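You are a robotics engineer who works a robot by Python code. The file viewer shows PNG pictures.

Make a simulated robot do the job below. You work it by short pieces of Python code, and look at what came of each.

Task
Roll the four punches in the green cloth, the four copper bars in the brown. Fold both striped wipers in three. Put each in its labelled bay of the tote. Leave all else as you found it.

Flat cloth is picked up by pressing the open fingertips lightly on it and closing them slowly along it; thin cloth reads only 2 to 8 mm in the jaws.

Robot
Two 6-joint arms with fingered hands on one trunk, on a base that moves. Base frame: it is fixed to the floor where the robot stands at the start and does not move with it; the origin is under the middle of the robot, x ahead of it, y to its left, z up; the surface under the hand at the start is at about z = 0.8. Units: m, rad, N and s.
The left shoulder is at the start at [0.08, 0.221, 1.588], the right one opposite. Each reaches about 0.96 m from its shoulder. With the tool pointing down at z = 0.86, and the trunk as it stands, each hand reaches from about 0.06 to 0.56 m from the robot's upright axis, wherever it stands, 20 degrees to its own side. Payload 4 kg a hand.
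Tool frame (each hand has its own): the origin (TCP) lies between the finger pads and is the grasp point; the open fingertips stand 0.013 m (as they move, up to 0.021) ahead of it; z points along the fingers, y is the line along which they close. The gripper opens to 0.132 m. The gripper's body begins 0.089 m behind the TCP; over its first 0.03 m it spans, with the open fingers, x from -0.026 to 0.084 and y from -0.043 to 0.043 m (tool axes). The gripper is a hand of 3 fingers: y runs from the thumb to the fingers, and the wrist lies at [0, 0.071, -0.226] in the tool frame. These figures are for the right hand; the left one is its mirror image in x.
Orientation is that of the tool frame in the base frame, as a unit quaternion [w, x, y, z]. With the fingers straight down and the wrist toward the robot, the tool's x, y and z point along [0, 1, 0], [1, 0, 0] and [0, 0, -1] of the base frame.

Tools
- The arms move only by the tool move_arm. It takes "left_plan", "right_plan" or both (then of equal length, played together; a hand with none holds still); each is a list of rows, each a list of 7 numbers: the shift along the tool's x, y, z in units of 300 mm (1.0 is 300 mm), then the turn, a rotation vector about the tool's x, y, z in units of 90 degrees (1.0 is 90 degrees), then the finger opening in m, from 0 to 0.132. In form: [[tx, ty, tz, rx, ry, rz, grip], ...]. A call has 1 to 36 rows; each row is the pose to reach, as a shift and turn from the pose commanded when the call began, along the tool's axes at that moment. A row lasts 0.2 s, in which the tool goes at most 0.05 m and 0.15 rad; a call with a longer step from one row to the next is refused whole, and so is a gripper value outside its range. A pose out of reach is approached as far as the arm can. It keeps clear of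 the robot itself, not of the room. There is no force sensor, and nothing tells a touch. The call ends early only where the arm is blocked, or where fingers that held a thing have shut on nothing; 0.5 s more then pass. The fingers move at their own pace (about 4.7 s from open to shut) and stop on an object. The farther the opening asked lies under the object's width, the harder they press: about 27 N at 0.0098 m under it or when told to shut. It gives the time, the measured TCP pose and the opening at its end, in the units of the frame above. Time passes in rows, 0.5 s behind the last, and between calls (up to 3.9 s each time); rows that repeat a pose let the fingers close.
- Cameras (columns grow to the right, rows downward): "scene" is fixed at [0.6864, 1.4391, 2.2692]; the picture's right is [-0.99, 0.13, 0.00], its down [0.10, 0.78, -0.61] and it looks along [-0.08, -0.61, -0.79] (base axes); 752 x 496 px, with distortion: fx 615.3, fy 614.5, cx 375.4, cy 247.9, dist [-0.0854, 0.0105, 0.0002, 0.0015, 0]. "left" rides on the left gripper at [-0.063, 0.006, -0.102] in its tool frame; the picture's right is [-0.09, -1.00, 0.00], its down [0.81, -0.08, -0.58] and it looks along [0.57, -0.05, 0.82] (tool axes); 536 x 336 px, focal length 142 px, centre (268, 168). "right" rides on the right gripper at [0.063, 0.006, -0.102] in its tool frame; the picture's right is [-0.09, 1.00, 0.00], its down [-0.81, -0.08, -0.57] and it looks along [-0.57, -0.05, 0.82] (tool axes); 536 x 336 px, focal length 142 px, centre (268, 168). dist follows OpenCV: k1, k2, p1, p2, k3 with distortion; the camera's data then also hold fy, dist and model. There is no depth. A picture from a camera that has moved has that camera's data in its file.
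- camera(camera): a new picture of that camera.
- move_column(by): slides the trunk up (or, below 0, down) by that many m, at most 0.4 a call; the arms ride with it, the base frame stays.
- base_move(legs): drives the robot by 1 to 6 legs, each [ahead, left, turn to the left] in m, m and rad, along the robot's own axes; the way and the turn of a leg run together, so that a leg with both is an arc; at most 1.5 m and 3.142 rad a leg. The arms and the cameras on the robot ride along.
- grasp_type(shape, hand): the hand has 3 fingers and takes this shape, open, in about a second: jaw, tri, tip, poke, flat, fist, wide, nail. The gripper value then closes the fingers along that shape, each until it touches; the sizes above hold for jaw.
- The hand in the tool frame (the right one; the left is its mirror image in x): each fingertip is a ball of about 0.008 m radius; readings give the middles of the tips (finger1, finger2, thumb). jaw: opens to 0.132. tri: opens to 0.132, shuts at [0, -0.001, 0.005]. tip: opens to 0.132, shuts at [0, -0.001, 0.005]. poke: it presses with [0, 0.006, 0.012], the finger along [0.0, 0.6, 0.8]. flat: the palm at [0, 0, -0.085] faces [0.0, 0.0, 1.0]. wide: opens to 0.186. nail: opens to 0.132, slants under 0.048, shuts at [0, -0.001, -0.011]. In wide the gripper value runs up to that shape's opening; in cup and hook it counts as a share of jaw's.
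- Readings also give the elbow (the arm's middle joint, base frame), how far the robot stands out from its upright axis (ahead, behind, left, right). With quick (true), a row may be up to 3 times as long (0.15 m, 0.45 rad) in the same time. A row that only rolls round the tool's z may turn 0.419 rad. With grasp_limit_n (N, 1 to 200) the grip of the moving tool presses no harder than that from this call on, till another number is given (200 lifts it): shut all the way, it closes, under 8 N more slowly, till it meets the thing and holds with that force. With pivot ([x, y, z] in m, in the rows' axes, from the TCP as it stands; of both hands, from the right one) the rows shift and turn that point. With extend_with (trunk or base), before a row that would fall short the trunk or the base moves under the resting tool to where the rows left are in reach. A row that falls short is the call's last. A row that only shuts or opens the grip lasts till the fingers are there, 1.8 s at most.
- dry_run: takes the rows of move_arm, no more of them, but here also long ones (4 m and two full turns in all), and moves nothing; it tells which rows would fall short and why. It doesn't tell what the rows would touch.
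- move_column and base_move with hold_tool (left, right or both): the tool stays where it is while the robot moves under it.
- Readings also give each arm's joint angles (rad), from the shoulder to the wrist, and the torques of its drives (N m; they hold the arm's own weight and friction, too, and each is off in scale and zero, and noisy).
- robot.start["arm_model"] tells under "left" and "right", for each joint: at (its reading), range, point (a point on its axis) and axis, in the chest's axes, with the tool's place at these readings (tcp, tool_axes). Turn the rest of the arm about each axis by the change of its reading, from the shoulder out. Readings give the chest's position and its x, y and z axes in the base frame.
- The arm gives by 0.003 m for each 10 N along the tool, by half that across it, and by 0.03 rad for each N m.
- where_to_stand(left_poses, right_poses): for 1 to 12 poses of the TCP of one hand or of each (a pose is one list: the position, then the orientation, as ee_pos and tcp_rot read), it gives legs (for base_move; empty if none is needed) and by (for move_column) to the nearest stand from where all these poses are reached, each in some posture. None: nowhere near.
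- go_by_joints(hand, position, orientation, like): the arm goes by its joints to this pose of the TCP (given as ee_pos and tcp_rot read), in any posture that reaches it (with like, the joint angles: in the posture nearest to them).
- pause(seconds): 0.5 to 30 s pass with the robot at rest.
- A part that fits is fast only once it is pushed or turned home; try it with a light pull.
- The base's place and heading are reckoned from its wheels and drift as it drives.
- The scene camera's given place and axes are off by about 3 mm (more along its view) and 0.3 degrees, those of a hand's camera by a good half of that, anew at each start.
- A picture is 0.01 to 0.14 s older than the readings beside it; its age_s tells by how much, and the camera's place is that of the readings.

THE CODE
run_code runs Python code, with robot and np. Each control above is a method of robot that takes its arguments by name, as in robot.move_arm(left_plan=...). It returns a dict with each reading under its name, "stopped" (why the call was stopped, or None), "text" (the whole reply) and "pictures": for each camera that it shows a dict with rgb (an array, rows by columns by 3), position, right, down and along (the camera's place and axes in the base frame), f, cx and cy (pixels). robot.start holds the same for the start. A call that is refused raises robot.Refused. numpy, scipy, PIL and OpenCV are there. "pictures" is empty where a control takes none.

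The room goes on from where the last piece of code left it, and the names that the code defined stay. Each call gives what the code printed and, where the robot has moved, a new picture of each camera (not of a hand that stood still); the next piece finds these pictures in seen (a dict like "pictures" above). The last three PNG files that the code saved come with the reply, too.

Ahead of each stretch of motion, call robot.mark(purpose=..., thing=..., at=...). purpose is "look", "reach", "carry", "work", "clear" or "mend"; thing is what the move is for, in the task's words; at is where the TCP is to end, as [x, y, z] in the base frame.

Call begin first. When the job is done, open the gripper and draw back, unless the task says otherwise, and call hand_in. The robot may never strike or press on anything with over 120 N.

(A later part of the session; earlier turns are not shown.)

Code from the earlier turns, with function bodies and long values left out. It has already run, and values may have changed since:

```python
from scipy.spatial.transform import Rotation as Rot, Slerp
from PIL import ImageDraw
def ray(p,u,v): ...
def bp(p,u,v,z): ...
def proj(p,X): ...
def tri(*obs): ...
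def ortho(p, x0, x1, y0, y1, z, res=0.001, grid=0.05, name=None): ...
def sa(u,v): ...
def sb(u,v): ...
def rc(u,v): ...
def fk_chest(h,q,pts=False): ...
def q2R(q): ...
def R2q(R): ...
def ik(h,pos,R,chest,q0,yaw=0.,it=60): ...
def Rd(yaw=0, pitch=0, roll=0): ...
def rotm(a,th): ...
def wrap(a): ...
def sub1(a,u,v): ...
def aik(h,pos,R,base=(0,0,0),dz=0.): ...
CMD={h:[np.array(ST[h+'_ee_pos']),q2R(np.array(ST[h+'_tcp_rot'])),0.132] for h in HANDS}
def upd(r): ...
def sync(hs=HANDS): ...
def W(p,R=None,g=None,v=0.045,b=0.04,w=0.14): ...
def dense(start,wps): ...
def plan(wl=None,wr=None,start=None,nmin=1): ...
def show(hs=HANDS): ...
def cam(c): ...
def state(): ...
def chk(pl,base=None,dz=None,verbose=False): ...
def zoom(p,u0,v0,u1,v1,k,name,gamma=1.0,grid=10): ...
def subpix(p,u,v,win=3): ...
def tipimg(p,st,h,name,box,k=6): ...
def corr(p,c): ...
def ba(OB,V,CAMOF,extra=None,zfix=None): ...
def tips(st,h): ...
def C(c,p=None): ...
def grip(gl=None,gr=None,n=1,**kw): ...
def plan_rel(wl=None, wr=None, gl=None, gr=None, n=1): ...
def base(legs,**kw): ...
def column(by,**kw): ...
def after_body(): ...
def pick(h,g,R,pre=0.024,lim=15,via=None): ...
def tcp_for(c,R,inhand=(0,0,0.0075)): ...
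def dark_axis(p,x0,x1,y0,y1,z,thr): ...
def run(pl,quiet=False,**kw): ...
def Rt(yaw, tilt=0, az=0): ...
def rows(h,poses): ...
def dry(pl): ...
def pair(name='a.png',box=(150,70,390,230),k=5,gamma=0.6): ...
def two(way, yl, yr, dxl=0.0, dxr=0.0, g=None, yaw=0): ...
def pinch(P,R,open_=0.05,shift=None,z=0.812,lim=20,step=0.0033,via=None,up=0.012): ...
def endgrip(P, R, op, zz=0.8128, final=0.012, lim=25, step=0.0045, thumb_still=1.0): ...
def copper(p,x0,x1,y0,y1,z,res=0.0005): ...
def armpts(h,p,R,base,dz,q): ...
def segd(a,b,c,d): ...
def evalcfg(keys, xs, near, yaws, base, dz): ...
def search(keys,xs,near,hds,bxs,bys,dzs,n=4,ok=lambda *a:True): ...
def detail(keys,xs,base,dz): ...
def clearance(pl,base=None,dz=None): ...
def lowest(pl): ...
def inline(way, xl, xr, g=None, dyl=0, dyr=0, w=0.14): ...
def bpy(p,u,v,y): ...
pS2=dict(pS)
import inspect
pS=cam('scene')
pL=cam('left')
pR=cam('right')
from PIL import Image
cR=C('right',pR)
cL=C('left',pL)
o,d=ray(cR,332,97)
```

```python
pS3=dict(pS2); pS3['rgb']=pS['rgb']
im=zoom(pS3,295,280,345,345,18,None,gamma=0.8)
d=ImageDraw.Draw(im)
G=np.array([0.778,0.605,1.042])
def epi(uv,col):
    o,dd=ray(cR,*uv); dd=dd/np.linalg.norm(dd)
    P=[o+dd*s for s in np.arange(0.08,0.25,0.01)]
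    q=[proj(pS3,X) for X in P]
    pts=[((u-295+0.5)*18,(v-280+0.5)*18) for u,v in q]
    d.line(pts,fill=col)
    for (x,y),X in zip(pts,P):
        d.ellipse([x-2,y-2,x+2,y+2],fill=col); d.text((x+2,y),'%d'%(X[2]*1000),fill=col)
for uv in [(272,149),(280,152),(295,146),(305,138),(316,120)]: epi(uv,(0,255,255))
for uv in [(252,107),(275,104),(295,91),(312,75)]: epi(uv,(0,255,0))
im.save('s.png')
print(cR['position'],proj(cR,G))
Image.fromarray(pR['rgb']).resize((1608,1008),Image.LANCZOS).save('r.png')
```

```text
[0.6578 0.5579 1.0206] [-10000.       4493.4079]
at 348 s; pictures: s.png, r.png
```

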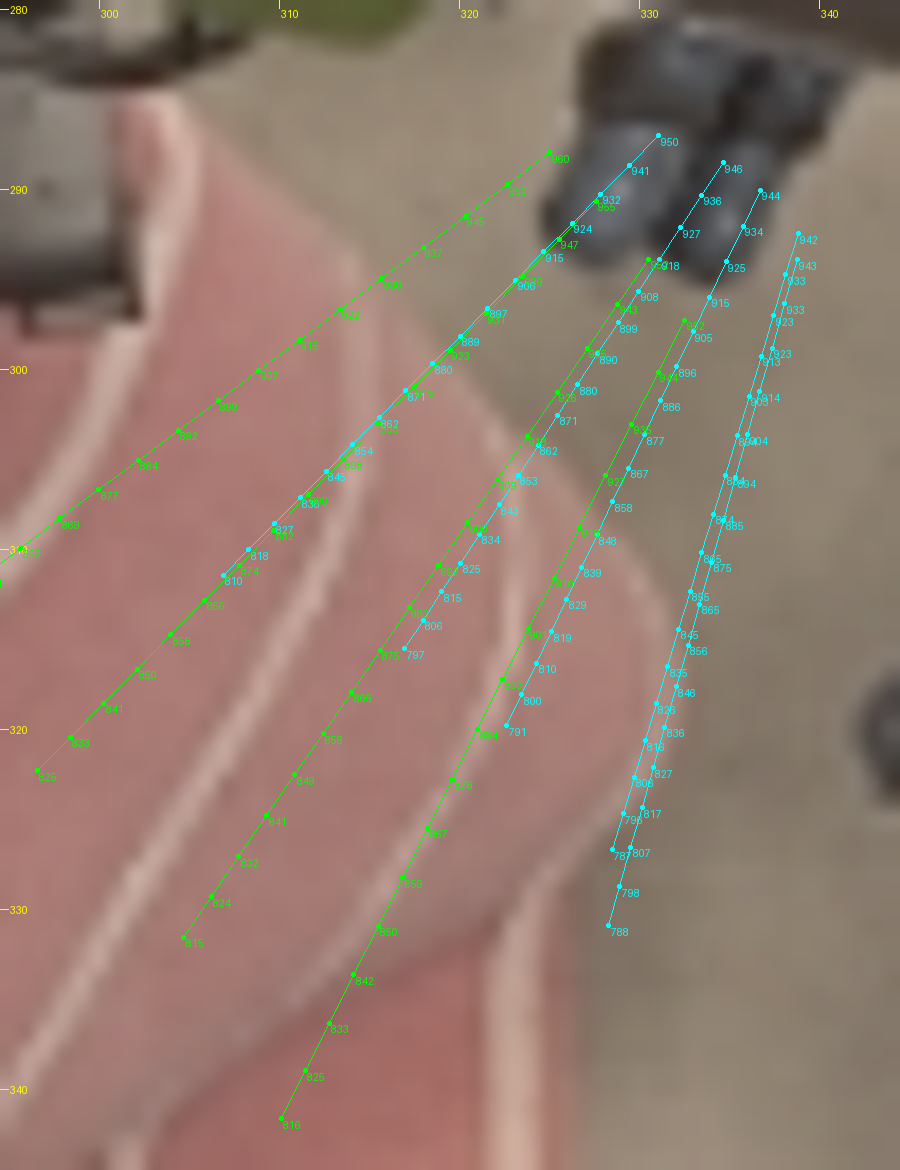

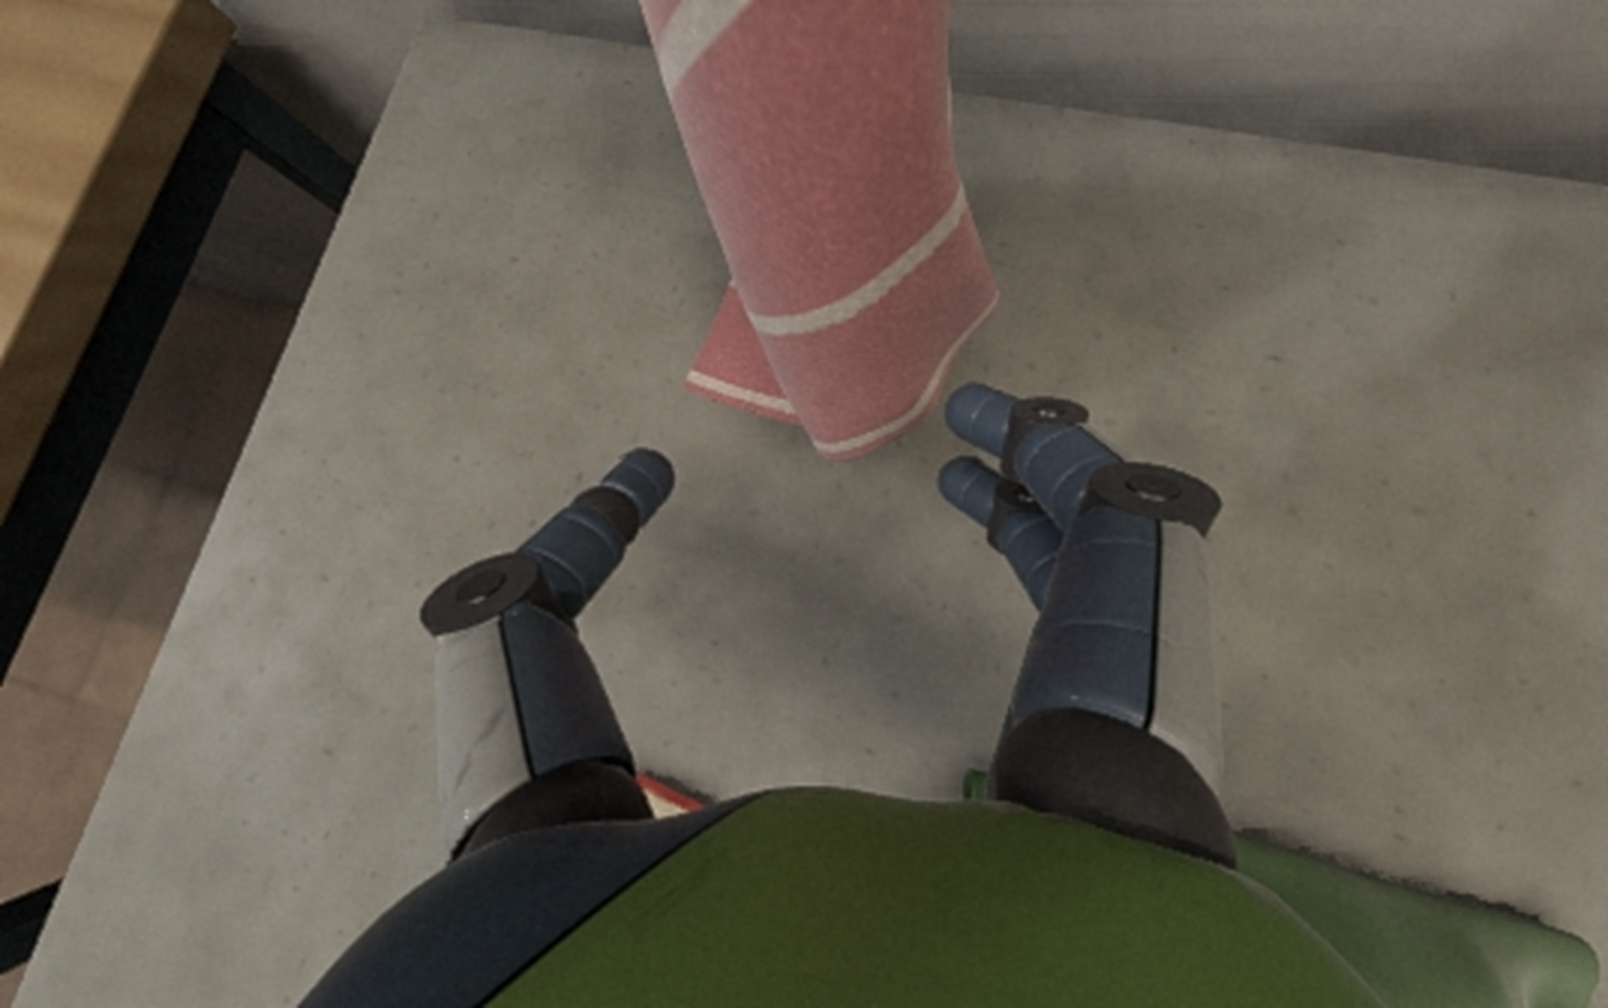

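```python
zoom(pL,265,95,325,165,16,'l.png',gamma=0.6,grid=5)
zoom(pR,290,30,350,150,9,'r.png',gamma=0.7,grid=5)
G=np.array([0.784,0.605,1.042])
for uv,z in [((280,152),.842),((295,146),.855),((305,138),.866),((332,97),.875),((275,104),.914),((252,107),.893)]:
    X=bp(cR,*uv,z); print(uv,np.round(X,3),round(np.linalg.norm(X-G),3),np.round(proj(cL,X),1))
for uv in [(298,111),(285,116),(307,126),(291,152),(296,118)]:
    for z in (0.84,0.88,0.92,0.96,1.0):
        X=bp(cL,*uv,z); print(uv,np.round(X,3),round(np.linalg.norm(X-G),3),np.round(proj(cR,X),0),np.round(proj(pS2,X),0))
```

```text
(280, 152) [0.7   0.565 0.842] 0.221 [281.4 144.9]
(295, 146) [0.708 0.549 0.855] 0.209 [289.5 144.9]
(305, 138) [0.716 0.541 0.866] 0.199 [294.5 144.1]
(332, 97) [0.763 0.524 0.875] 0.187 [308.9 124.6]
(275, 104) [0.72  0.575 0.914] 0.146 [280.5 151.9]
(252, 107) [0.725 0.6   0.893] 0.16 [267.6 143.5]
(298, 111) [0.778 0.543 0.84 ] 0.212 [310. 101.] [303. 311.]
(298, 111) [0.787 0.551 0.88 ] 0.171 [312.  69.] [298. 307.]
(298, 111) [0.795 0.56  0.92 ] 0.13 [316.  17.] [294. 302.]
(298, 111) [0.804 0.569 0.96 ] 0.092 [323. -87.] [289. 296.]
(298, 111) [0.813 0.578 1.   ] 0.058 [ 343. -395.] [283. 291.]
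(285, 116) [0.765 0.567 0.84 ] 0.206 [290. 105.] [308. 319.]
(285, 116) [0.776 0.573 0.88 ] 0.165 [290.  75.] [303. 313.]
(285, 116) [0.786 0.579 0.92 ] 0.125 [291.  24.] [297. 307.]
(285, 116) [0.797 0.584 0.96 ] 0.086 [292. -78.] [292. 301.]
(285, 116) [0.807 0.59  1.   ] 0.05 [ 294. -377.] [286. 295.]
(307, 126) [0.749 0.516 0.84 ] 0.223 [326. 125.] [313. 302.]
(307, 126) [0.762 0.529 0.88 ] 0.18 [329.  95.] [307. 299.]
(307, 126) [0.774 0.541 0.92 ] 0.138 [335.  44.] [301. 295.]
(307, 126) [0.787 0.553 0.96 ] 0.097 [347. -58.] [295. 291.]
(307, 126) [0.799 0.565 1.   ] 0.06 [ 383. -372.] [289. 286.]
(291, 152) [0.683 0.539 0.84 ] 0.235 [297. 170.] [338. 307.]
(291, 152) [0.704 0.548 0.88 ] 0.189 [298. 143.] [329. 303.]
(291, 152) [0.725 0.557 0.92 ] 0.144 [300.  98.] [320. 298.]
(291, 152) [0.746 0.567 0.96 ] 0.098 [303.   5.] [311. 293.]
(291, 152) [0.768 0.576 1.   ] 0.054 [ 313. -289.] [302. 289.]
(296, 118) [0.764 0.544 0.84 ] 0.212 [307. 110.] [308. 311.]
(296, 118) [0.774 0.552 0.88 ] 0.171 [309.  80.] [303. 307.]
(296, 118) [0.785 0.561 0.92 ] 0.13 [312.  28.] [298. 302.]
(296, 118) [0.795 0.57  0.96 ] 0.09 [318. -74.] [292. 296.]
(296, 118) [0.806 0.578 1.   ] 0.054 [ 336. -381.] [286. 291.]
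at 348 s; pictures: l.png, r.png
```

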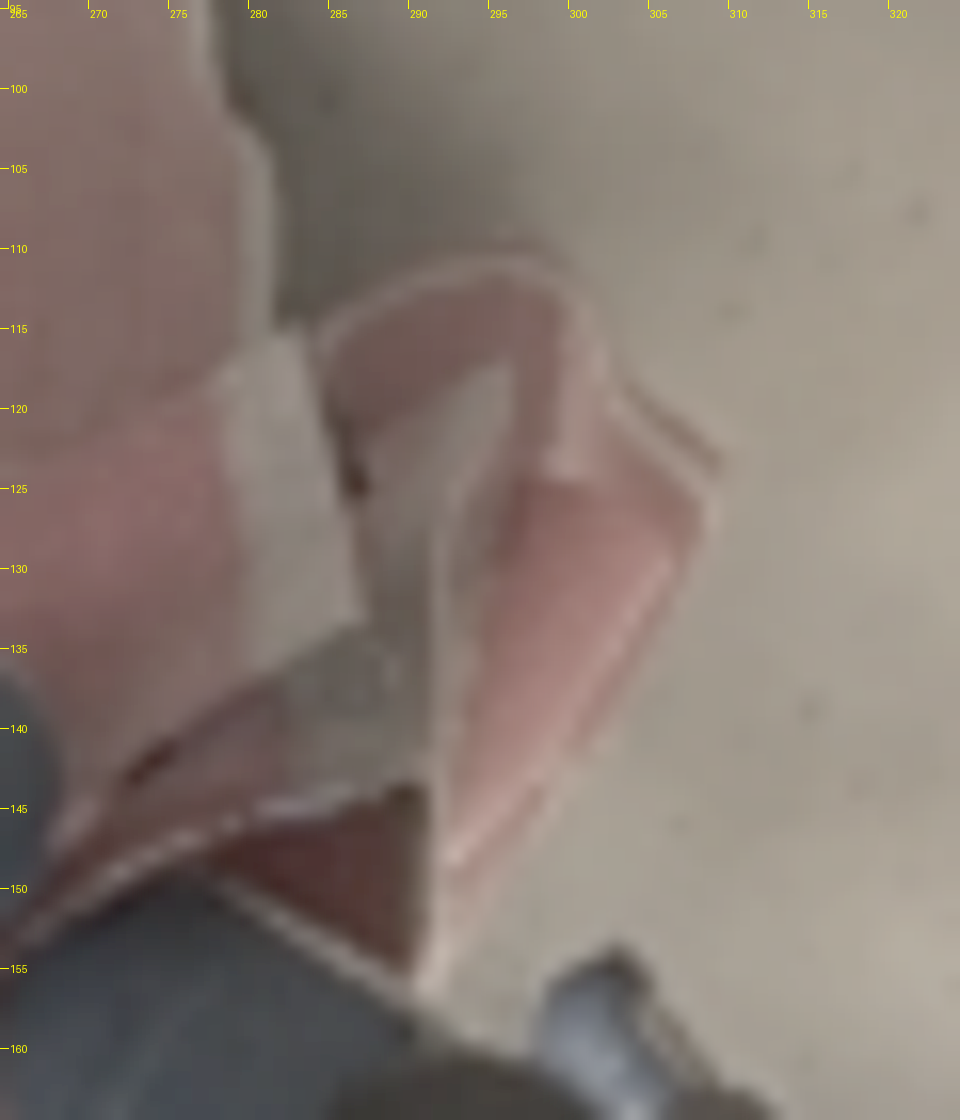

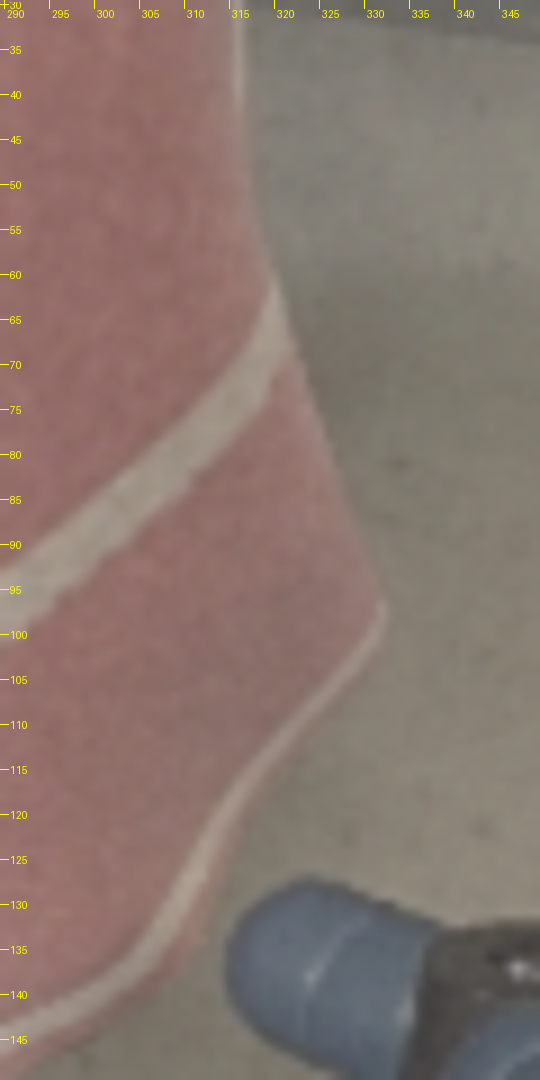

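```python
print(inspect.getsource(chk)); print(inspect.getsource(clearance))
Q2=np.array([0.763,0.537,0.902])
for yaw in (10,0,-15):
  for tilt in (45,55,62):
    R2=Rt(yaw,tilt,90+yaw); pre=Q2-0.055*R2[:,2]
    wr=[W([0.70,0.50,0.925],Rt((yaw-72)/2,(tilt+43)/2,90+(yaw-72)/2),0.08,v=0.04,b=0.04),W(pre,R2,0.08,v=0.03),W(Q2+0.02*R2[:,2],R2,0.08,v=0.03)]
    pl=plan(None,wr)
    print(yaw,tilt,np.round(pre,3),chk(pl),clearance(pl),lowest(pl))
```

```text
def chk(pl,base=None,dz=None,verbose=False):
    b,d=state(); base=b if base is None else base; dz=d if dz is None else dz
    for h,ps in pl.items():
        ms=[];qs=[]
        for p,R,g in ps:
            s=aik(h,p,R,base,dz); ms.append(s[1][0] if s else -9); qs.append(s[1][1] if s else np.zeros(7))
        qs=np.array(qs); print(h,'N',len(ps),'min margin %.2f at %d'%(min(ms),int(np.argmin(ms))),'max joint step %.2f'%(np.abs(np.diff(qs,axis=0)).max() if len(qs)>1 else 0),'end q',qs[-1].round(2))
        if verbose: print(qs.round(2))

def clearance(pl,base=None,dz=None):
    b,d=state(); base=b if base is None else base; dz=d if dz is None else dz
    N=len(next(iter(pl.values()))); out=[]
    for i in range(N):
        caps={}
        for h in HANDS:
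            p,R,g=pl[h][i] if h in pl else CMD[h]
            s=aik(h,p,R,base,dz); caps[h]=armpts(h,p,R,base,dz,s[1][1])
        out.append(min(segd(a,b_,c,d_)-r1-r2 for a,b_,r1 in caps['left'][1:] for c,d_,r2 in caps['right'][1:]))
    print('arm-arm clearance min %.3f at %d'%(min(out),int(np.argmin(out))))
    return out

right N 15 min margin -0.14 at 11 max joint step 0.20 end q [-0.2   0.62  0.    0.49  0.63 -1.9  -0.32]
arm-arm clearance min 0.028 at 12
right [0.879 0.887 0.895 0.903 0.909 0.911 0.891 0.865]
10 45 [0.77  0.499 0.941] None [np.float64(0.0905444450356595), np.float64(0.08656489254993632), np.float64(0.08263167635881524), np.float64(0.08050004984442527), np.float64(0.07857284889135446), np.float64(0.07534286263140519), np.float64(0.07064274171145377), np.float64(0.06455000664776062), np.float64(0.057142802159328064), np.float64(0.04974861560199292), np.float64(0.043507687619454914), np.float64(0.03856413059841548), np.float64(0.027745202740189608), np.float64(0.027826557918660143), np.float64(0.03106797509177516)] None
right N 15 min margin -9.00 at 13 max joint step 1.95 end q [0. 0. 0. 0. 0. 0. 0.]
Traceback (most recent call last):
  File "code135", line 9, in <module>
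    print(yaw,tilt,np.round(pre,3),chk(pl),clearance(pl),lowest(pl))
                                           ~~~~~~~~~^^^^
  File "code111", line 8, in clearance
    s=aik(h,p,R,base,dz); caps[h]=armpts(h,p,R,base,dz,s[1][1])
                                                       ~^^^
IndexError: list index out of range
at 348 s; pictures: none, as the robot has not moved
```

```python
b,d0=state(); print(b,d0)
def marg(h,p,R,dz,bb=None):
    s=aik(h,np.array(p),R,b if bb is None else bb,dz); return (round(s[1][0],2),s[1][1].round(2).tolist()) if s else None
for dz in (-0.07,-0.11,-0.15,-0.19):
    print('dz',dz,'left',marg('left',CMD['left'][0],CMD['left'][1],dz))
    for yaw in (15,0):
        for tilt in (35,45,55):
            R2=Rt(yaw,tilt,90+yaw)
            print('   ',yaw,tilt,marg('right',Q2+0.02*R2[:,2],R2,dz),marg('right',Q2-0.055*R2[:,2],R2,dz))
print(robot.start['arm_model']['right'])
```

```text
(0.25170000000000003, 0.5173, 0.001) -0.06999999999999984
dz -0.07 left (np.float64(0.2), [-0.14, 0.25, 0.0, 1.75, 0.72, -1.81, 1.95])
    15 35 (np.float64(0.06), [-0.27, 0.61, 0.0, 0.59, 0.5, -1.95, -0.22]) (np.float64(-0.2), [-0.19, 0.51, 0.0, 0.95, 0.51, -2.21, -0.16])
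    15 45 None (np.float64(-0.16), [-0.12, 0.56, 0.0, 0.76, 0.57, -2.16, -0.33])
    15 55 None None
    0 35 (np.float64(0.09), [-0.24, 0.45, 0.0, 0.86, 0.66, -1.92, 0.04]) (np.float64(-0.14), [-0.16, 0.36, 0.0, 1.18, 0.69, -2.15, 0.13])
    0 45 (np.float64(0.12), [-0.19, 0.46, 0.0, 0.76, 0.76, -1.89, -0.12]) (np.float64(-0.11), [-0.08, 0.36, 0.0, 1.08, 0.77, -2.12, -0.03])
    0 55 (np.float64(0.15), [-0.14, 0.53, 0.0, 0.56, 0.84, -1.85, -0.33]) (np.float64(-0.08), [-0.02, 0.4, 0.0, 0.91, 0.83, -2.09, -0.23])
dz -0.11 left (np.float64(0.12), [-0.14, 0.29, 0.0, 1.82, 0.74, -1.89, 2.02])
    15 35 (np.float64(-0.1), [-0.27, 0.52, 0.0, 0.86, 0.54, -2.11, -0.12]) (np.float64(-0.32), [-0.19, 0.48, 0.0, 1.11, 0.57, -2.33, -0.07])
    15 45 (np.float64(-0.07), [-0.22, 0.57, 0.0, 0.72, 0.63, -2.08, -0.27]) (np.float64(-0.28), [-0.12, 0.52, 0.0, 0.96, 0.64, -2.29, -0.22])
    15 55 (np.float64(-0.0), [-0.17, 0.67, 0.0, 0.43, 0.68, -2.01, -0.47]) (np.float64(-0.23), [-0.06, 0.58, 0.0, 0.73, 0.67, -2.24, -0.41])
    0 35 (np.float64(-0.03), [-0.24, 0.4, 0.0, 1.06, 0.7, -2.03, 0.14]) (np.float64(-0.23), [-0.16, 0.35, 0.0, 1.31, 0.75, -2.24, 0.23])
    0 45 (np.float64(-0.0), [-0.19, 0.4, 0.0, 0.99, 0.8, -2.01, -0.0]) (np.float64(-0.2), [-0.08, 0.34, 0.0, 1.23, 0.83, -2.21, 0.08])
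    0 55 (np.float64(0.02), [-0.14, 0.42, 0.0, 0.86, 0.89, -1.99, -0.16]) (np.float64(-0.18), [-0.02, 0.36, 0.0, 1.1, 0.9, -2.18, -0.1])
dz -0.15 left (np.float64(0.04), [-0.14, 0.34, 0.0, 1.87, 0.76, -1.97, 2.1])
    15 35 (np.float64(-0.22), [-0.27, 0.49, 0.0, 1.04, 0.59, -2.23, -0.03]) (np.float64(-0.42), [-0.19, 0.48, 0.0, 1.23, 0.64, -2.42, 0.03])
    15 45 (np.float64(-0.2), [-0.22, 0.51, 0.0, 0.94, 0.69, -2.21, -0.15]) (np.float64(-0.38), [-0.12, 0.5, 0.0, 1.11, 0.71, -2.39, -0.11])
    15 55 (np.float64(-0.17), [-0.17, 0.55, 0.0, 0.78, 0.77, -2.18, -0.3]) (np.float64(-0.35), [-0.06, 0.53, 0.0, 0.94, 0.76, -2.36, -0.27])
    0 35 (np.float64(-0.12), [-0.24, 0.38, 0.0, 1.21, 0.75, -2.13, 0.24]) (np.float64(-0.32), [-0.16, 0.35, 0.0, 1.42, 0.82, -2.32, 0.34])
    0 45 (np.float64(-0.09), [-0.19, 0.37, 0.0, 1.15, 0.86, -2.1, 0.11]) (np.float64(-0.28), [-0.08, 0.34, 0.0, 1.36, 0.91, -2.29, 0.19])
    0 55 (np.float64(-0.07), [-0.14, 0.38, 0.0, 1.06, 0.95, -2.08, -0.03]) (np.float64(-0.25), [-0.02, 0.34, 0.0, 1.25, 0.98, -2.26, 0.03])
dz -0.19 left (np.float64(-0.04), [-0.14, 0.4, 0.0, 1.92, 0.8, -2.04, 2.18])
    15 35 (np.float64(-0.32), [-0.27, 0.48, 0.0, 1.17, 0.66, -2.33, 0.07]) (np.float64(-0.5), [-0.19, 0.49, 0.0, 1.33, 0.72, -2.51, 0.14])
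    15 45 (np.float64(-0.3), [-0.22, 0.48, 0.0, 1.09, 0.76, -2.31, -0.04]) (np.float64(-0.47), [-0.12, 0.49, 0.0, 1.23, 0.81, -2.48, 0.02])
    15 55 (np.float64(-0.28), [-0.17, 0.5, 0.0, 0.98, 0.85, -2.28, -0.16]) (np.float64(-0.44), [-0.06, 0.51, 0.0, 1.09, 0.87, -2.45, -0.13])
    0 35 (np.float64(-0.21), [-0.24, 0.37, 0.0, 1.33, 0.81, -2.21, 0.34]) (np.float64(-0.39), [-0.16, 0.37, 0.0, 1.52, 0.9, -2.39, 0.46])
    0 45 (np.float64(-0.17), [-0.19, 0.36, 0.0, 1.29, 0.92, -2.18, 0.23]) (np.float64(-0.35), [-0.08, 0.34, 0.0, 1.46, 0.99, -2.35, 0.32])
    0 55 (np.float64(-0.14), [-0.14, 0.35, 0.0, 1.22, 1.02, -2.15, 0.09]) (np.float64(-0.31), [-0.02, 0.33, 0.0, 1.37, 1.07, -2.32, 0.17])
{'at': [-0.25429, 0.59655, 0.0, 0.75259, 0.18029, -2.01795, 0.27611], 'range': [[-1.8675, 1.8675], [-1.15192, 2.16421], [0.0, 0.0], [0.03491, 2.56563], [-2.86234, 2.86234], [-2.00713, 2.00713], [-3.00197, 3.00197]], 'point': [[0.0751, -0.2223, 0.1038], [0.0754, -0.2222, 0.0002], [0.1368, -0.2063, -0.0927], [0.3105, -0.1611, -0.288], [0.406, -0.1363, -0.3488], [0.6257, -0.0792, -0.3992], [0.5812, -0.079, -0.4533]], 'axis': [[0.0029, 0.0009, -1.0], [0.2515, -0.9678, -0.0001], [0.0, 0.0, 0.0], [0.2515, -0.9678, -0.0001], [0.9448, 0.2456, -0.2169], [0.2098, -0.9619, -0.1752], [-0.6355, 0.002, -0.7721]], 'slides': [False, False, False, False, False, False, False], 'tcp': [0.5571, -0.0787, -0.6255], 'tool_axes': [[0.0008, 1.0, 0.0019], [1.0, -0.0008, 0.0095], [0.0095, 0.0019, -1.0]]}
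at 348 s; pictures: none, as the robot has not moved
```

```python
F=np.array([0.763,0.524,0.875]); rr=np.array([0.03,0.43,0.90]); rr/=np.linalg.norm(rr)
def Rfold(phi,psi):
    ex=np.array([1,0,0.]); ex-=rr*(ex@rr); ex/=np.linalg.norm(ex); en=np.cross(rr,ex)
    M=Rot.from_rotvec(np.radians(phi)*rr).as_matrix(); y=M@ex; n=M@en
    z=np.cos(np.radians(psi))*n-np.sin(np.radians(psi))*rr
    return np.stack([np.cross(y,z),y,z],1),ex,en
R_,ex,en=Rfold(0,15); print(R_.round(2),ex,en,Rt(0,49,90).round(2))
T=F-0.017*ex+0.024*en+0.03*rr; print(T)
for dz in (-0.07,-0.04):
  for phi in (10,0,-10,-20):
    for psi in (0,10,20):
        R2=Rfold(phi,psi)[0]
        print(dz,phi,psi,marg('right',T,R2,dz),marg('right',T-0.052*R2[:,2],R2,dz))
```

```text
[[ 0.03  1.   -0.01]
 [ 0.65 -0.01  0.76]
 [ 0.76 -0.03 -0.65]] [ 0.9995 -0.013  -0.0271] [ 0.      0.9023 -0.4311] [[-0.    1.    0.  ]
 [ 0.66 -0.    0.75]
 [ 0.75  0.   -0.66]]
[0.7469 0.5588 0.8922]
-0.07 10 0 None None
-0.07 10 10 None (np.float64(-0.04), [-0.09, 0.63, 0.0, 0.46, 0.73, -2.05, -0.39])
-0.07 10 20 (np.float64(0.07), [-0.22, 0.63, 0.0, 0.45, 0.69, -1.93, -0.24]) (np.float64(-0.12), [-0.15, 0.53, 0.0, 0.76, 0.7, -2.13, -0.15])
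-0.07 0 0 None (np.float64(-0.0), [-0.02, 0.45, 0.0, 0.66, 0.91, -2.01, -0.41])
-0.07 0 10 (np.float64(0.11), [-0.16, 0.45, 0.0, 0.7, 0.87, -1.89, -0.24]) (np.float64(-0.04), [-0.07, 0.37, 0.0, 0.93, 0.87, -2.05, -0.17])
-0.07 0 20 (np.float64(0.08), [-0.21, 0.41, 0.0, 0.87, 0.79, -1.92, -0.04]) (np.float64(-0.07), [-0.13, 0.34, 0.0, 1.08, 0.8, -2.08, 0.02])
-0.07 -10 0 (np.float64(0.22), [-0.11, 0.33, 0.0, 0.8, 1.03, -1.78, -0.33]) (np.float64(0.08), [-0.01, 0.24, 0.0, 1.0, 1.01, -1.93, -0.28])
-0.07 -10 10 (np.float64(0.21), [-0.15, 0.28, 0.0, 0.98, 0.95, -1.8, -0.11]) (np.float64(0.07), [-0.06, 0.2, 0.0, 1.19, 0.94, -1.94, -0.06])
-0.07 -10 20 (np.float64(0.19), [-0.21, 0.26, 0.0, 1.1, 0.85, -1.82, 0.08]) (np.float64(0.04), [-0.13, 0.19, 0.0, 1.31, 0.86, -1.96, 0.14])
-0.07 -20 0 (np.float64(0.36), [-0.12, 0.18, 0.0, 1.02, 1.1, -1.65, -0.26]) (np.float64(0.23), [-0.01, 0.08, 0.0, 1.21, 1.07, -1.78, -0.22])
-0.07 -20 10 (np.float64(0.36), [-0.17, 0.14, 0.0, 1.17, 0.99, -1.65, -0.03]) (np.float64(0.22), [-0.08, 0.05, 0.0, 1.37, 0.98, -1.78, 0.01])
-0.07 -20 20 (np.float64(0.34), [-0.22, 0.14, 0.0, 1.26, 0.88, -1.67, 0.18]) (np.float64(0.2), [-0.15, 0.06, 0.0, 1.48, 0.88, -1.81, 0.23])
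-0.04 10 0 None None
-0.04 10 10 None None
-0.04 10 20 None (np.float64(0.01), [-0.15, 0.62, 0.0, 0.5, 0.64, -2.0, -0.27])
-0.04 0 0 None None
-0.04 0 10 None (np.float64(0.05), [-0.07, 0.43, 0.0, 0.74, 0.82, -1.96, -0.28])
-0.04 0 20 (np.float64(0.19), [-0.21, 0.48, 0.0, 0.65, 0.76, -1.82, -0.15]) (np.float64(0.01), [-0.13, 0.37, 0.0, 0.94, 0.76, -2.0, -0.06])
-0.04 -10 0 (np.float64(0.32), [-0.11, 0.44, 0.0, 0.5, 1.01, -1.69, -0.49]) (np.float64(0.15), [-0.01, 0.3, 0.0, 0.81, 0.97, -1.86, -0.4])
-0.04 -10 10 (np.float64(0.29), [-0.15, 0.34, 0.0, 0.8, 0.93, -1.72, -0.22]) (np.float64(0.13), [-0.06, 0.23, 0.0, 1.05, 0.91, -1.88, -0.15])
-0.04 -10 20 (np.float64(0.27), [-0.21, 0.3, 0.0, 0.94, 0.83, -1.74, -0.0]) (np.float64(0.11), [-0.13, 0.21, 0.0, 1.19, 0.83, -1.9, 0.06])
-0.04 -20 0 (np.float64(0.42), [-0.12, 0.24, 0.0, 0.83, 1.09, -1.59, -0.37]) (np.float64(0.28), [-0.01, 0.12, 0.0, 1.06, 1.05, -1.73, -0.32])
-0.04 -20 10 (np.float64(0.42), [-0.17, 0.19, 0.0, 1.02, 0.98, -1.59, -0.12]) (np.float64(0.28), [-0.08, 0.08, 0.0, 1.25, 0.96, -1.73, -0.07])
-0.04 -20 20 (np.float64(0.4), [-0.22, 0.17, 0.0, 1.13, 0.87, -1.6, 0.1]) (np.float64(0.26), [-0.15, 0.07, 0.0, 1.37, 0.86, -1.75, 0.16])
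at 348 s; pictures: none, as the robot has not moved
```

```python
R2=Rfold(-8,12)[0]; pre=T-0.056*R2[:,2]; print(pre)
from scipy.spatial.transform import Slerp
Rm=Slerp([0,1],Rot.from_matrix([CMD['right'][1],R2]))(0.5).as_matrix()
wr=[W([0.697,0.518,0.918],Rm,0.09,v=0.035,b=0.04),W(pre,R2,0.095,v=0.03)]
pl=plan(None,wr); chk(pl); _=clearance(pl)
for p,R,g in pl['right']:
    print(np.round(p,3),'fing',np.round(p+R@np.array([0.012,0.009+0.49*g,0.005]),3),np.round(p+R@np.array([-0.012,0.009+0.49*g,0.005]),3),'thumb',np.round(p+R@np.array([0,-0.009-0.49*g,0.005]),3))
print(dry(pl))
```

```text
[0.7396 0.515  0.9263]
right N 10 min margin 0.03 at 9 max joint step 0.21 end q [-0.07  0.22  0.    1.19  0.91 -1.98 -0.03]
arm-arm clearance min 0.060 at 9
[0.681 0.566 0.903] fing [0.71  0.525 0.907] [0.694 0.519 0.891] thumb [0.667 0.613 0.899]
[0.685 0.557 0.906] fing [0.718 0.518 0.91 ] [0.702 0.51  0.893] thumb [0.665 0.602 0.902]
[0.689 0.544 0.91 ] fing [0.728 0.509 0.914] [0.714 0.499 0.897] thumb [0.663 0.587 0.907]
[0.694 0.531 0.914] fing [0.738 0.501 0.919] [0.725 0.49  0.901] thumb [0.661 0.572 0.911]
[0.701 0.522 0.918] fing [0.75  0.498 0.923] [0.739 0.485 0.905] thumb [0.662 0.559 0.915]
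[0.709 0.518 0.92 ] fing [0.761 0.5   0.926] [0.753 0.487 0.908] thumb [0.665 0.55  0.917]
[0.719 0.516 0.922] fing [0.773 0.505 0.929] [0.767 0.491 0.91 ] thumb [0.67  0.542 0.919]
[0.729 0.516 0.924] fing [0.785 0.512 0.931] [0.781 0.497 0.913] thumb [0.677 0.535 0.92 ]
[0.736 0.515 0.926] fing [0.792 0.516 0.934] [0.79  0.502 0.915] thumb [0.683 0.529 0.921]
[0.74  0.515 0.926] fing [0.796 0.518 0.935] [0.795 0.504 0.916] thumb [0.685 0.527 0.921]
dry 10 ['every row is in reach']
True
at 352 s; pictures: scene
```

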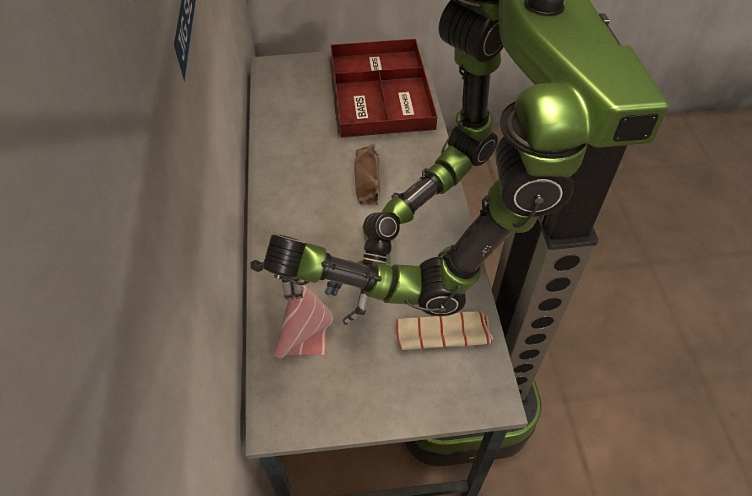

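```python
robot.mark(purpose='mend',thing='pink striped wiper',at=[float(v) for v in pre])
pR0=cR
run(pl)
pR=cam('right'); cR=C('right',pR); pL=cam('left'); cL=C('left',pL)
zoom(pR,170,0,370,200,6,'r.png',gamma=0.75)
zoom(pL,230,80,350,200,8,'l.png',gamma=0.6)
```

```text
rows 10
right pos [0.739, 0.5146, 0.9263] err mm [-0.6 -0.4  0. ] rot err [ 0.2  0.1 -0.1] grip 0.0951 q [-0.073, 0.215, 0.0, 1.194, 0.92, -1.979, -0.03] tips [[0.0125, 0.0549, 0.0063], [-0.0124, 0.0546, 0.0061], [0.0005, -0.0559, 0.0036]] tq [1.05, 12.42, -3.11, 6.07, 0.29, -0.39, -0.24]
t 354.7 base [0.2499, 0.5161, -0.001] chest [0.2533, 0.5154, 1.5174] stopped None
at 355 s; pictures: scene, right, r.png, l.png
```

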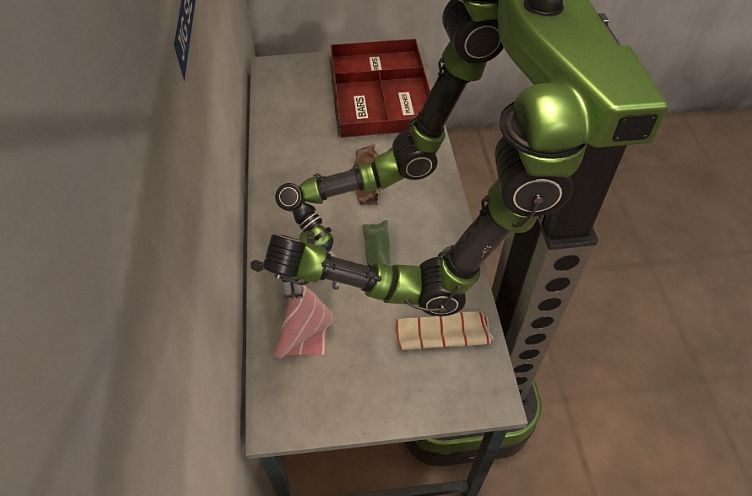

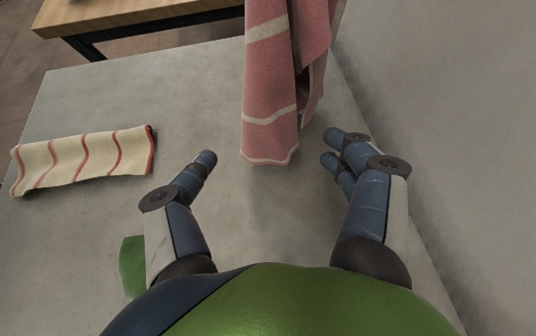

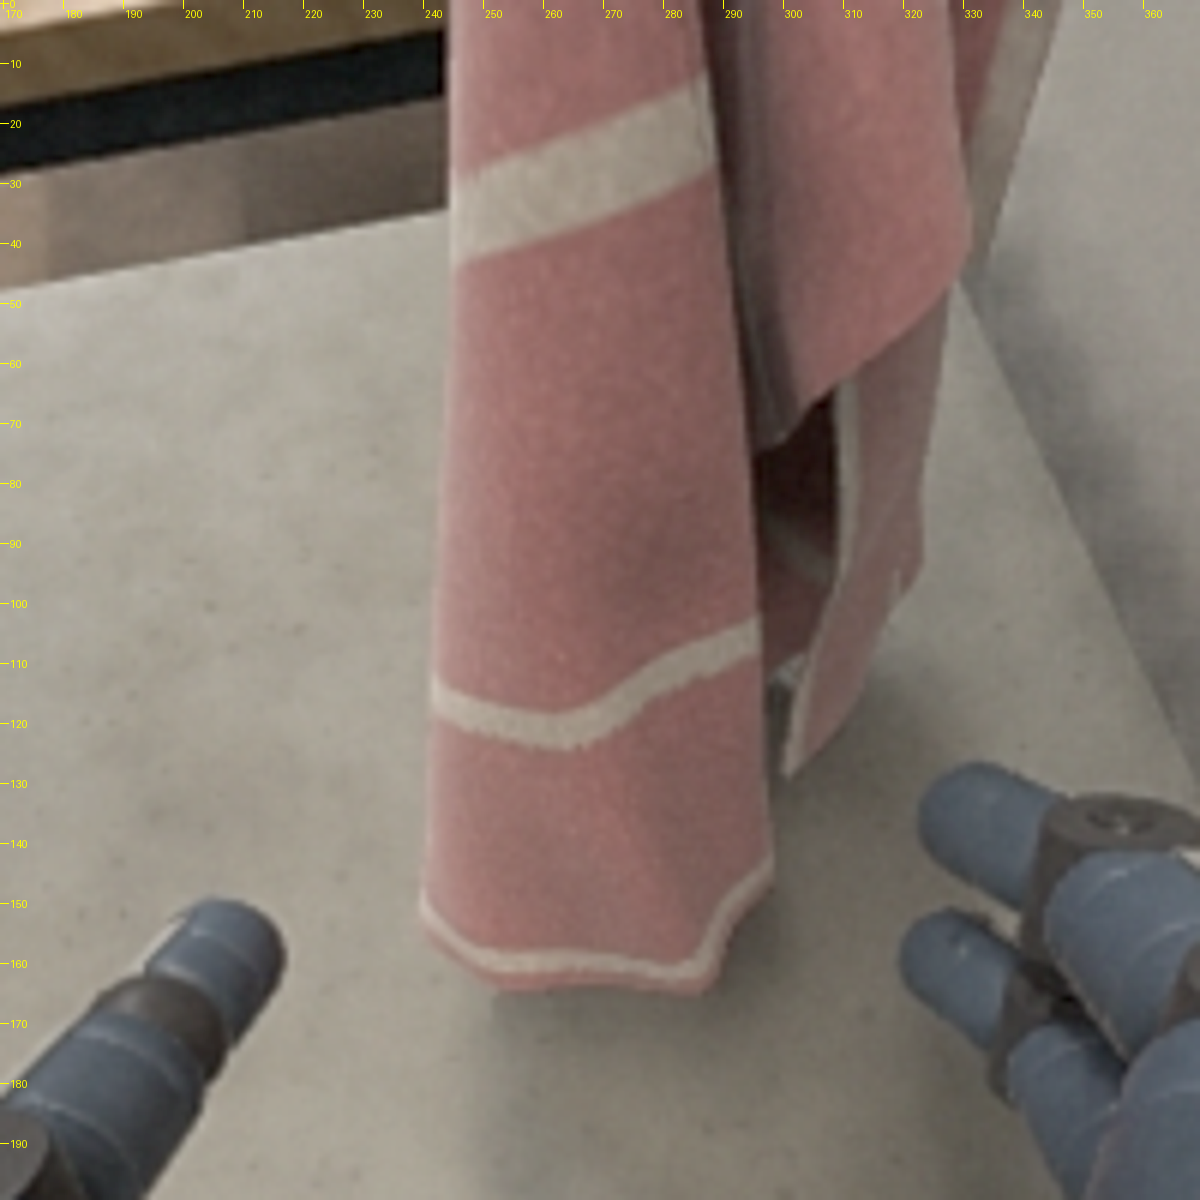

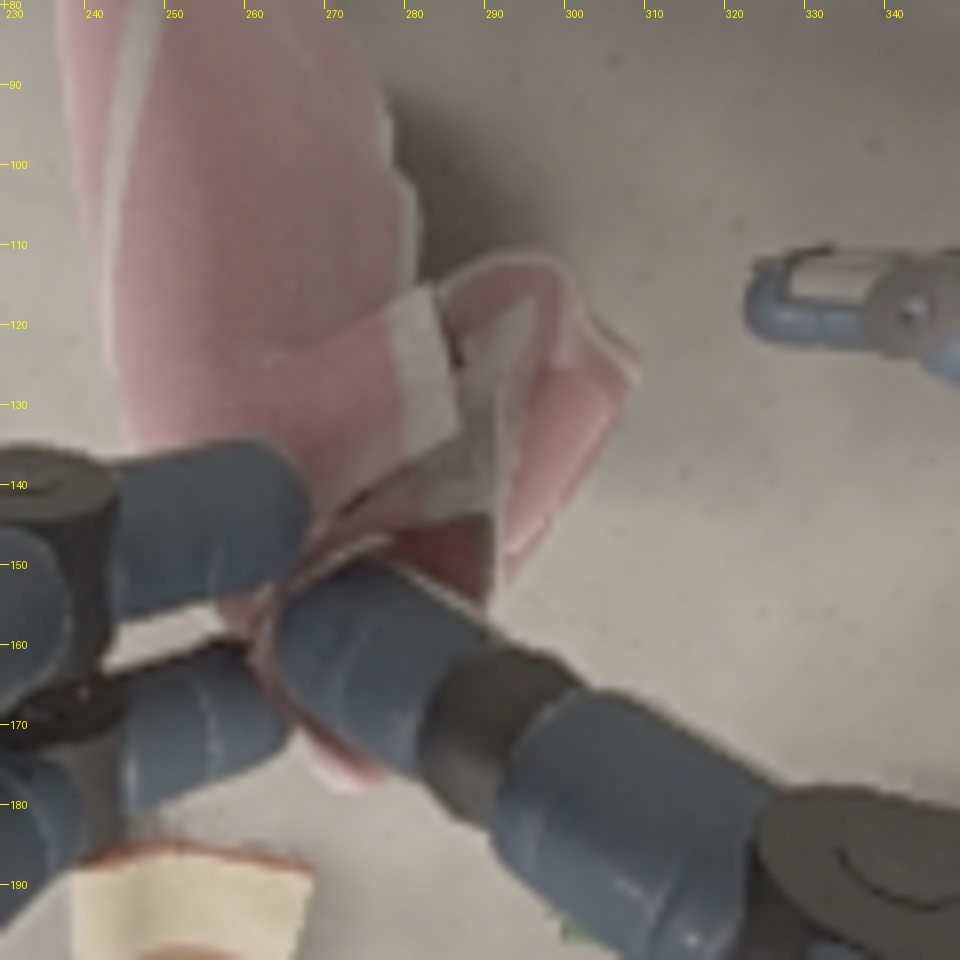

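```python
from scipy.optimize import least_squares
from scipy.interpolate import splprep, splev
print('G in view1',proj(cR,G),proj(cR,[0.764,0.605,1.047]), cR['position'])
def curve(pts,n=200):
    pts=np.array(pts,float); tck,u=splprep(pts.T,s=0,k=min(3,len(pts)-1)); return np.array(splev(np.linspace(0,1,n),tck)).T
v0={1:curve([(272,148),(278,149),(285,147),(295,143),(303,138),(309,130),(315,119),(322,109),(330,100),(331.5,97)]),
    2:curve([(249,106),(256,108),(266,107),(276,104),(286,98.5),(296,90.5),(306,81.5),(315,73),(320,64)])}
v1={1:[(240,150),(244,156),(250,159.5),(258,160),(268,159.5),(277,161),(285,161),(288,157),(291,150),(297,143.5)],
    2:[(242,115),(247,118),(255,120.5),(263,121),(270,118),(277,113.5),(285,109),(295,105)]}
for k in (1,2):
    for uv in v1[k]:
        res=[tri((cR,*uv),(pR0,*q)) for q in v0[k]]
        e=np.array([r[1][0] for r in res]); idx=[i for i in range(len(e)) if e[i]<0.0012 and e[i]==e[max(0,i-8):i+9].min()]
        idx=[i for n,i in enumerate(idx) if n==0 or i-idx[n-1]>6]
        print(k,uv,[(np.round(res[i][0],3).tolist(),round(float(np.linalg.norm(res[i][0]-G)),3),np.round(v0[k][i]).tolist()) for i in idx])
# silhouette planes -> apex
def splane(p,a,b):
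    o,d1=ray(p,*a); _,d2=ray(p,*b); n=np.cross(d1,d2); n/=np.linalg.norm(n); return n,n@o
Pl=[splane(cR,(239.5,148),(244.5,0)),splane(cR,(298,143),(285.5,0)),splane(pR0,(270,148),(213,0)),splane(pR0,(332,96),(320,60))]
for n,c in Pl: print('plane dist to G',round(n@G-c,4),round(n@np.array([0.764,0.605,1.047])-c,4))
```

```text
G in view1 [ 344.4228 -326.037 ] [ 273.7269 -388.404 ] [0.7355 0.4691 1.0402]
1 (240, 150) [([0.703, 0.565, 0.848], 0.214, [281.0, 148.0]), ([0.71, 0.543, 0.891], 0.179, [306.0, 134.0])]
1 (244, 156) [([0.71, 0.549, 0.861], 0.203, [296.0, 143.0])]
1 (250, 159.5) [([0.715, 0.548, 0.846], 0.216, [296.0, 143.0])]
1 (258, 160) [([0.723, 0.577, 0.762], 0.288, [276.0, 149.0]), ([0.727, 0.538, 0.862], 0.2, [309.0, 130.0])]
1 (268, 159.5) [([0.74, 0.535, 0.866], 0.195, [315.0, 119.0])]
1 (277, 161) [([0.752, 0.531, 0.864], 0.195, [320.0, 111.0])]
1 (285, 161) [([0.76, 0.525, 0.875], 0.187, [330.0, 99.0])]
1 (288, 157) []
1 (291, 150) []
1 (297, 143.5) []
2 (242, 115) [([0.722, 0.571, 0.916], 0.145, [281.0, 101.0])]
2 (247, 118) [([0.726, 0.573, 0.907], 0.15, [280.0, 102.0])]
2 (255, 120.5) [([0.734, 0.582, 0.887], 0.164, [272.0, 105.0]), ([0.734, 0.572, 0.9], 0.154, [283.0, 100.0]), ([0.734, 0.562, 0.913], 0.144, [295.0, 91.0])]
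2 (263, 121) [([0.745, 0.601, 0.856], 0.19, [261.0, 108.0]), ([0.742, 0.552, 0.925], 0.135, [314.0, 74.0])]
2 (270, 118) [([0.76, 0.625, 0.827], 0.218, [249.0, 106.0]), ([0.748, 0.55, 0.929], 0.131, [320.0, 64.0])]
2 (277, 113.5) []
2 (285, 109) []
2 (295, 105) []
plane dist to G 0.0242 0.0038
plane dist to G 0.0236 0.0052
plane dist to G 0.0338 0.0227
plane dist to G 0.0256 0.0198
at 355 s; pictures: none, as the robot has not moved
```

```python
Image.fromarray(pR['rgb']).resize((1608,1008),Image.LANCZOS).save('r.png')
A=np.array([0.758,0.605,1.047])
P1=np.array([0.718,0.542,0.864]);P2=np.array([0.76,0.525,0.873])
for A in ([0.758,0.605,1.047],[0.758,0.595,1.047],[0.758,0.615,1.047],[0.758,0.605,1.03]):
    A=np.array(A)
    n=np.cross(P1-A,P2-A); n/=np.linalg.norm(n)
    e1=(P2-A)/np.linalg.norm(P2-A); e2=np.cross(n,e1); 
    if e2[0]<0: e2=-e2
    def onpl(uv):
        o,d=ray(cR,*uv); X=o+d*((A-o)@n)/(d@n); return np.array([(X-A)@e1,(X-A)@e2])
    for name,a,b_ in (('s3',(250,34),(282,22)),('s2',(247,118),(285,109)),('s1',(252,160),(285,161))):
        a_,b2=onpl(a),onpl(b_); dd=(b2-a_)/np.linalg.norm(b2-a_); foot=a_-dd*(a_@dd)
        print(A,name,np.round(a_*1000),np.round(b2*1000),'dist',round(np.linalg.norm(foot)*1000),'crest angle past F ruling',round(np.degrees(np.arctan2(foot[1],foot[0])),1))
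for uv in [(301,128),(297,75),(331,38)]:
    o,d=ray(cR,*uv); d=d/np.linalg.norm(d)
    for s in (0.12,0.15,0.18,0.21,0.24,0.27): 
        X=o+d*s; print(uv,np.round(X,3),round(np.linalg.norm(X-G),3),np.round(proj(cL,X),1))
```

```text
[0.758 0.605 1.047] s3 [ 73. -18.] [70.  4.] dist 70 crest angle past F ruling 8.1
[0.758 0.605 1.047] s2 [133. -36.] [124.   3.] dist 121 crest angle past F ruling 13.7
[0.758 0.605 1.047] s1 [195. -45.] [190.   0.] dist 189 crest angle past F ruling 6.0
[0.758 0.595 1.047] s3 [ 69. -18.] [65.  3.] dist 65 crest angle past F ruling 9.3
[0.758 0.595 1.047] s2 [128. -35.] [118.   3.] dist 115 crest angle past F ruling 15.1
[0.758 0.595 1.047] s1 [192. -45.] [186.   0.] dist 185 crest angle past F ruling 7.4
[0.758 0.615 1.047] s3 [ 77. -17.] [74.  5.] dist 74 crest angle past F ruling 7.0
[0.758 0.615 1.047] s2 [138. -36.] [129.   4.] dist 127 crest angle past F ruling 12.4
[0.758 0.615 1.047] s1 [198. -45.] [195.   0.] dist 194 crest angle past F ruling 4.7
[0.758 0.605 1.03 ] s3 [ 57. -17.] [55.  5.] dist 55 crest angle past F ruling 7.1
[0.758 0.605 1.03 ] s2 [118. -36.] [110.   4.] dist 108 crest angle past F ruling 12.5
[0.758 0.605 1.03 ] s1 [179. -45.] [175.   0.] dist 174 crest angle past F ruling 4.8
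(301, 128) [0.769 0.527 0.941] 0.128 [317.9 134.7]
(301, 128) [0.777 0.542 0.916] 0.141 [306.3 123. ]
(301, 128) [0.786 0.556 0.891] 0.159 [296.  112.7]
(301, 128) [0.794 0.571 0.866] 0.179 [286.9 103.6]
(301, 128) [0.803 0.585 0.841] 0.202 [278.8  95.4]
(301, 128) [0.811 0.6   0.816] 0.227 [271.6  88.1]
(297, 75) [0.77  0.555 0.964] 0.094 [302.8 139. ]
(297, 75) [0.778 0.577 0.945] 0.101 [286.8 126.6]
(297, 75) [0.787 0.598 0.926] 0.117 [272.3 115.4]
(297, 75) [0.795 0.62  0.907] 0.137 [258.9 105.1]
(297, 75) [0.804 0.641 0.888] 0.16 [246.7  95.7]
(297, 75) [0.812 0.663 0.868] 0.185 [235.5  87. ]
(331, 38) [0.788 0.559 0.981] 0.077 [306.3 129.8]
(331, 38) [0.802 0.581 0.966] 0.082 [288.2 113.1]
(331, 38) [0.815 0.604 0.951] 0.096 [270.8  97. ]
(331, 38) [0.828 0.626 0.936] 0.117 [254.1  81.6]
(331, 38) [0.841 0.649 0.921] 0.141 [237.9  66.7]
(331, 38) [0.855 0.671 0.907] 0.166 [222.3  52.3]
at 355 s; pictures: r.png
```

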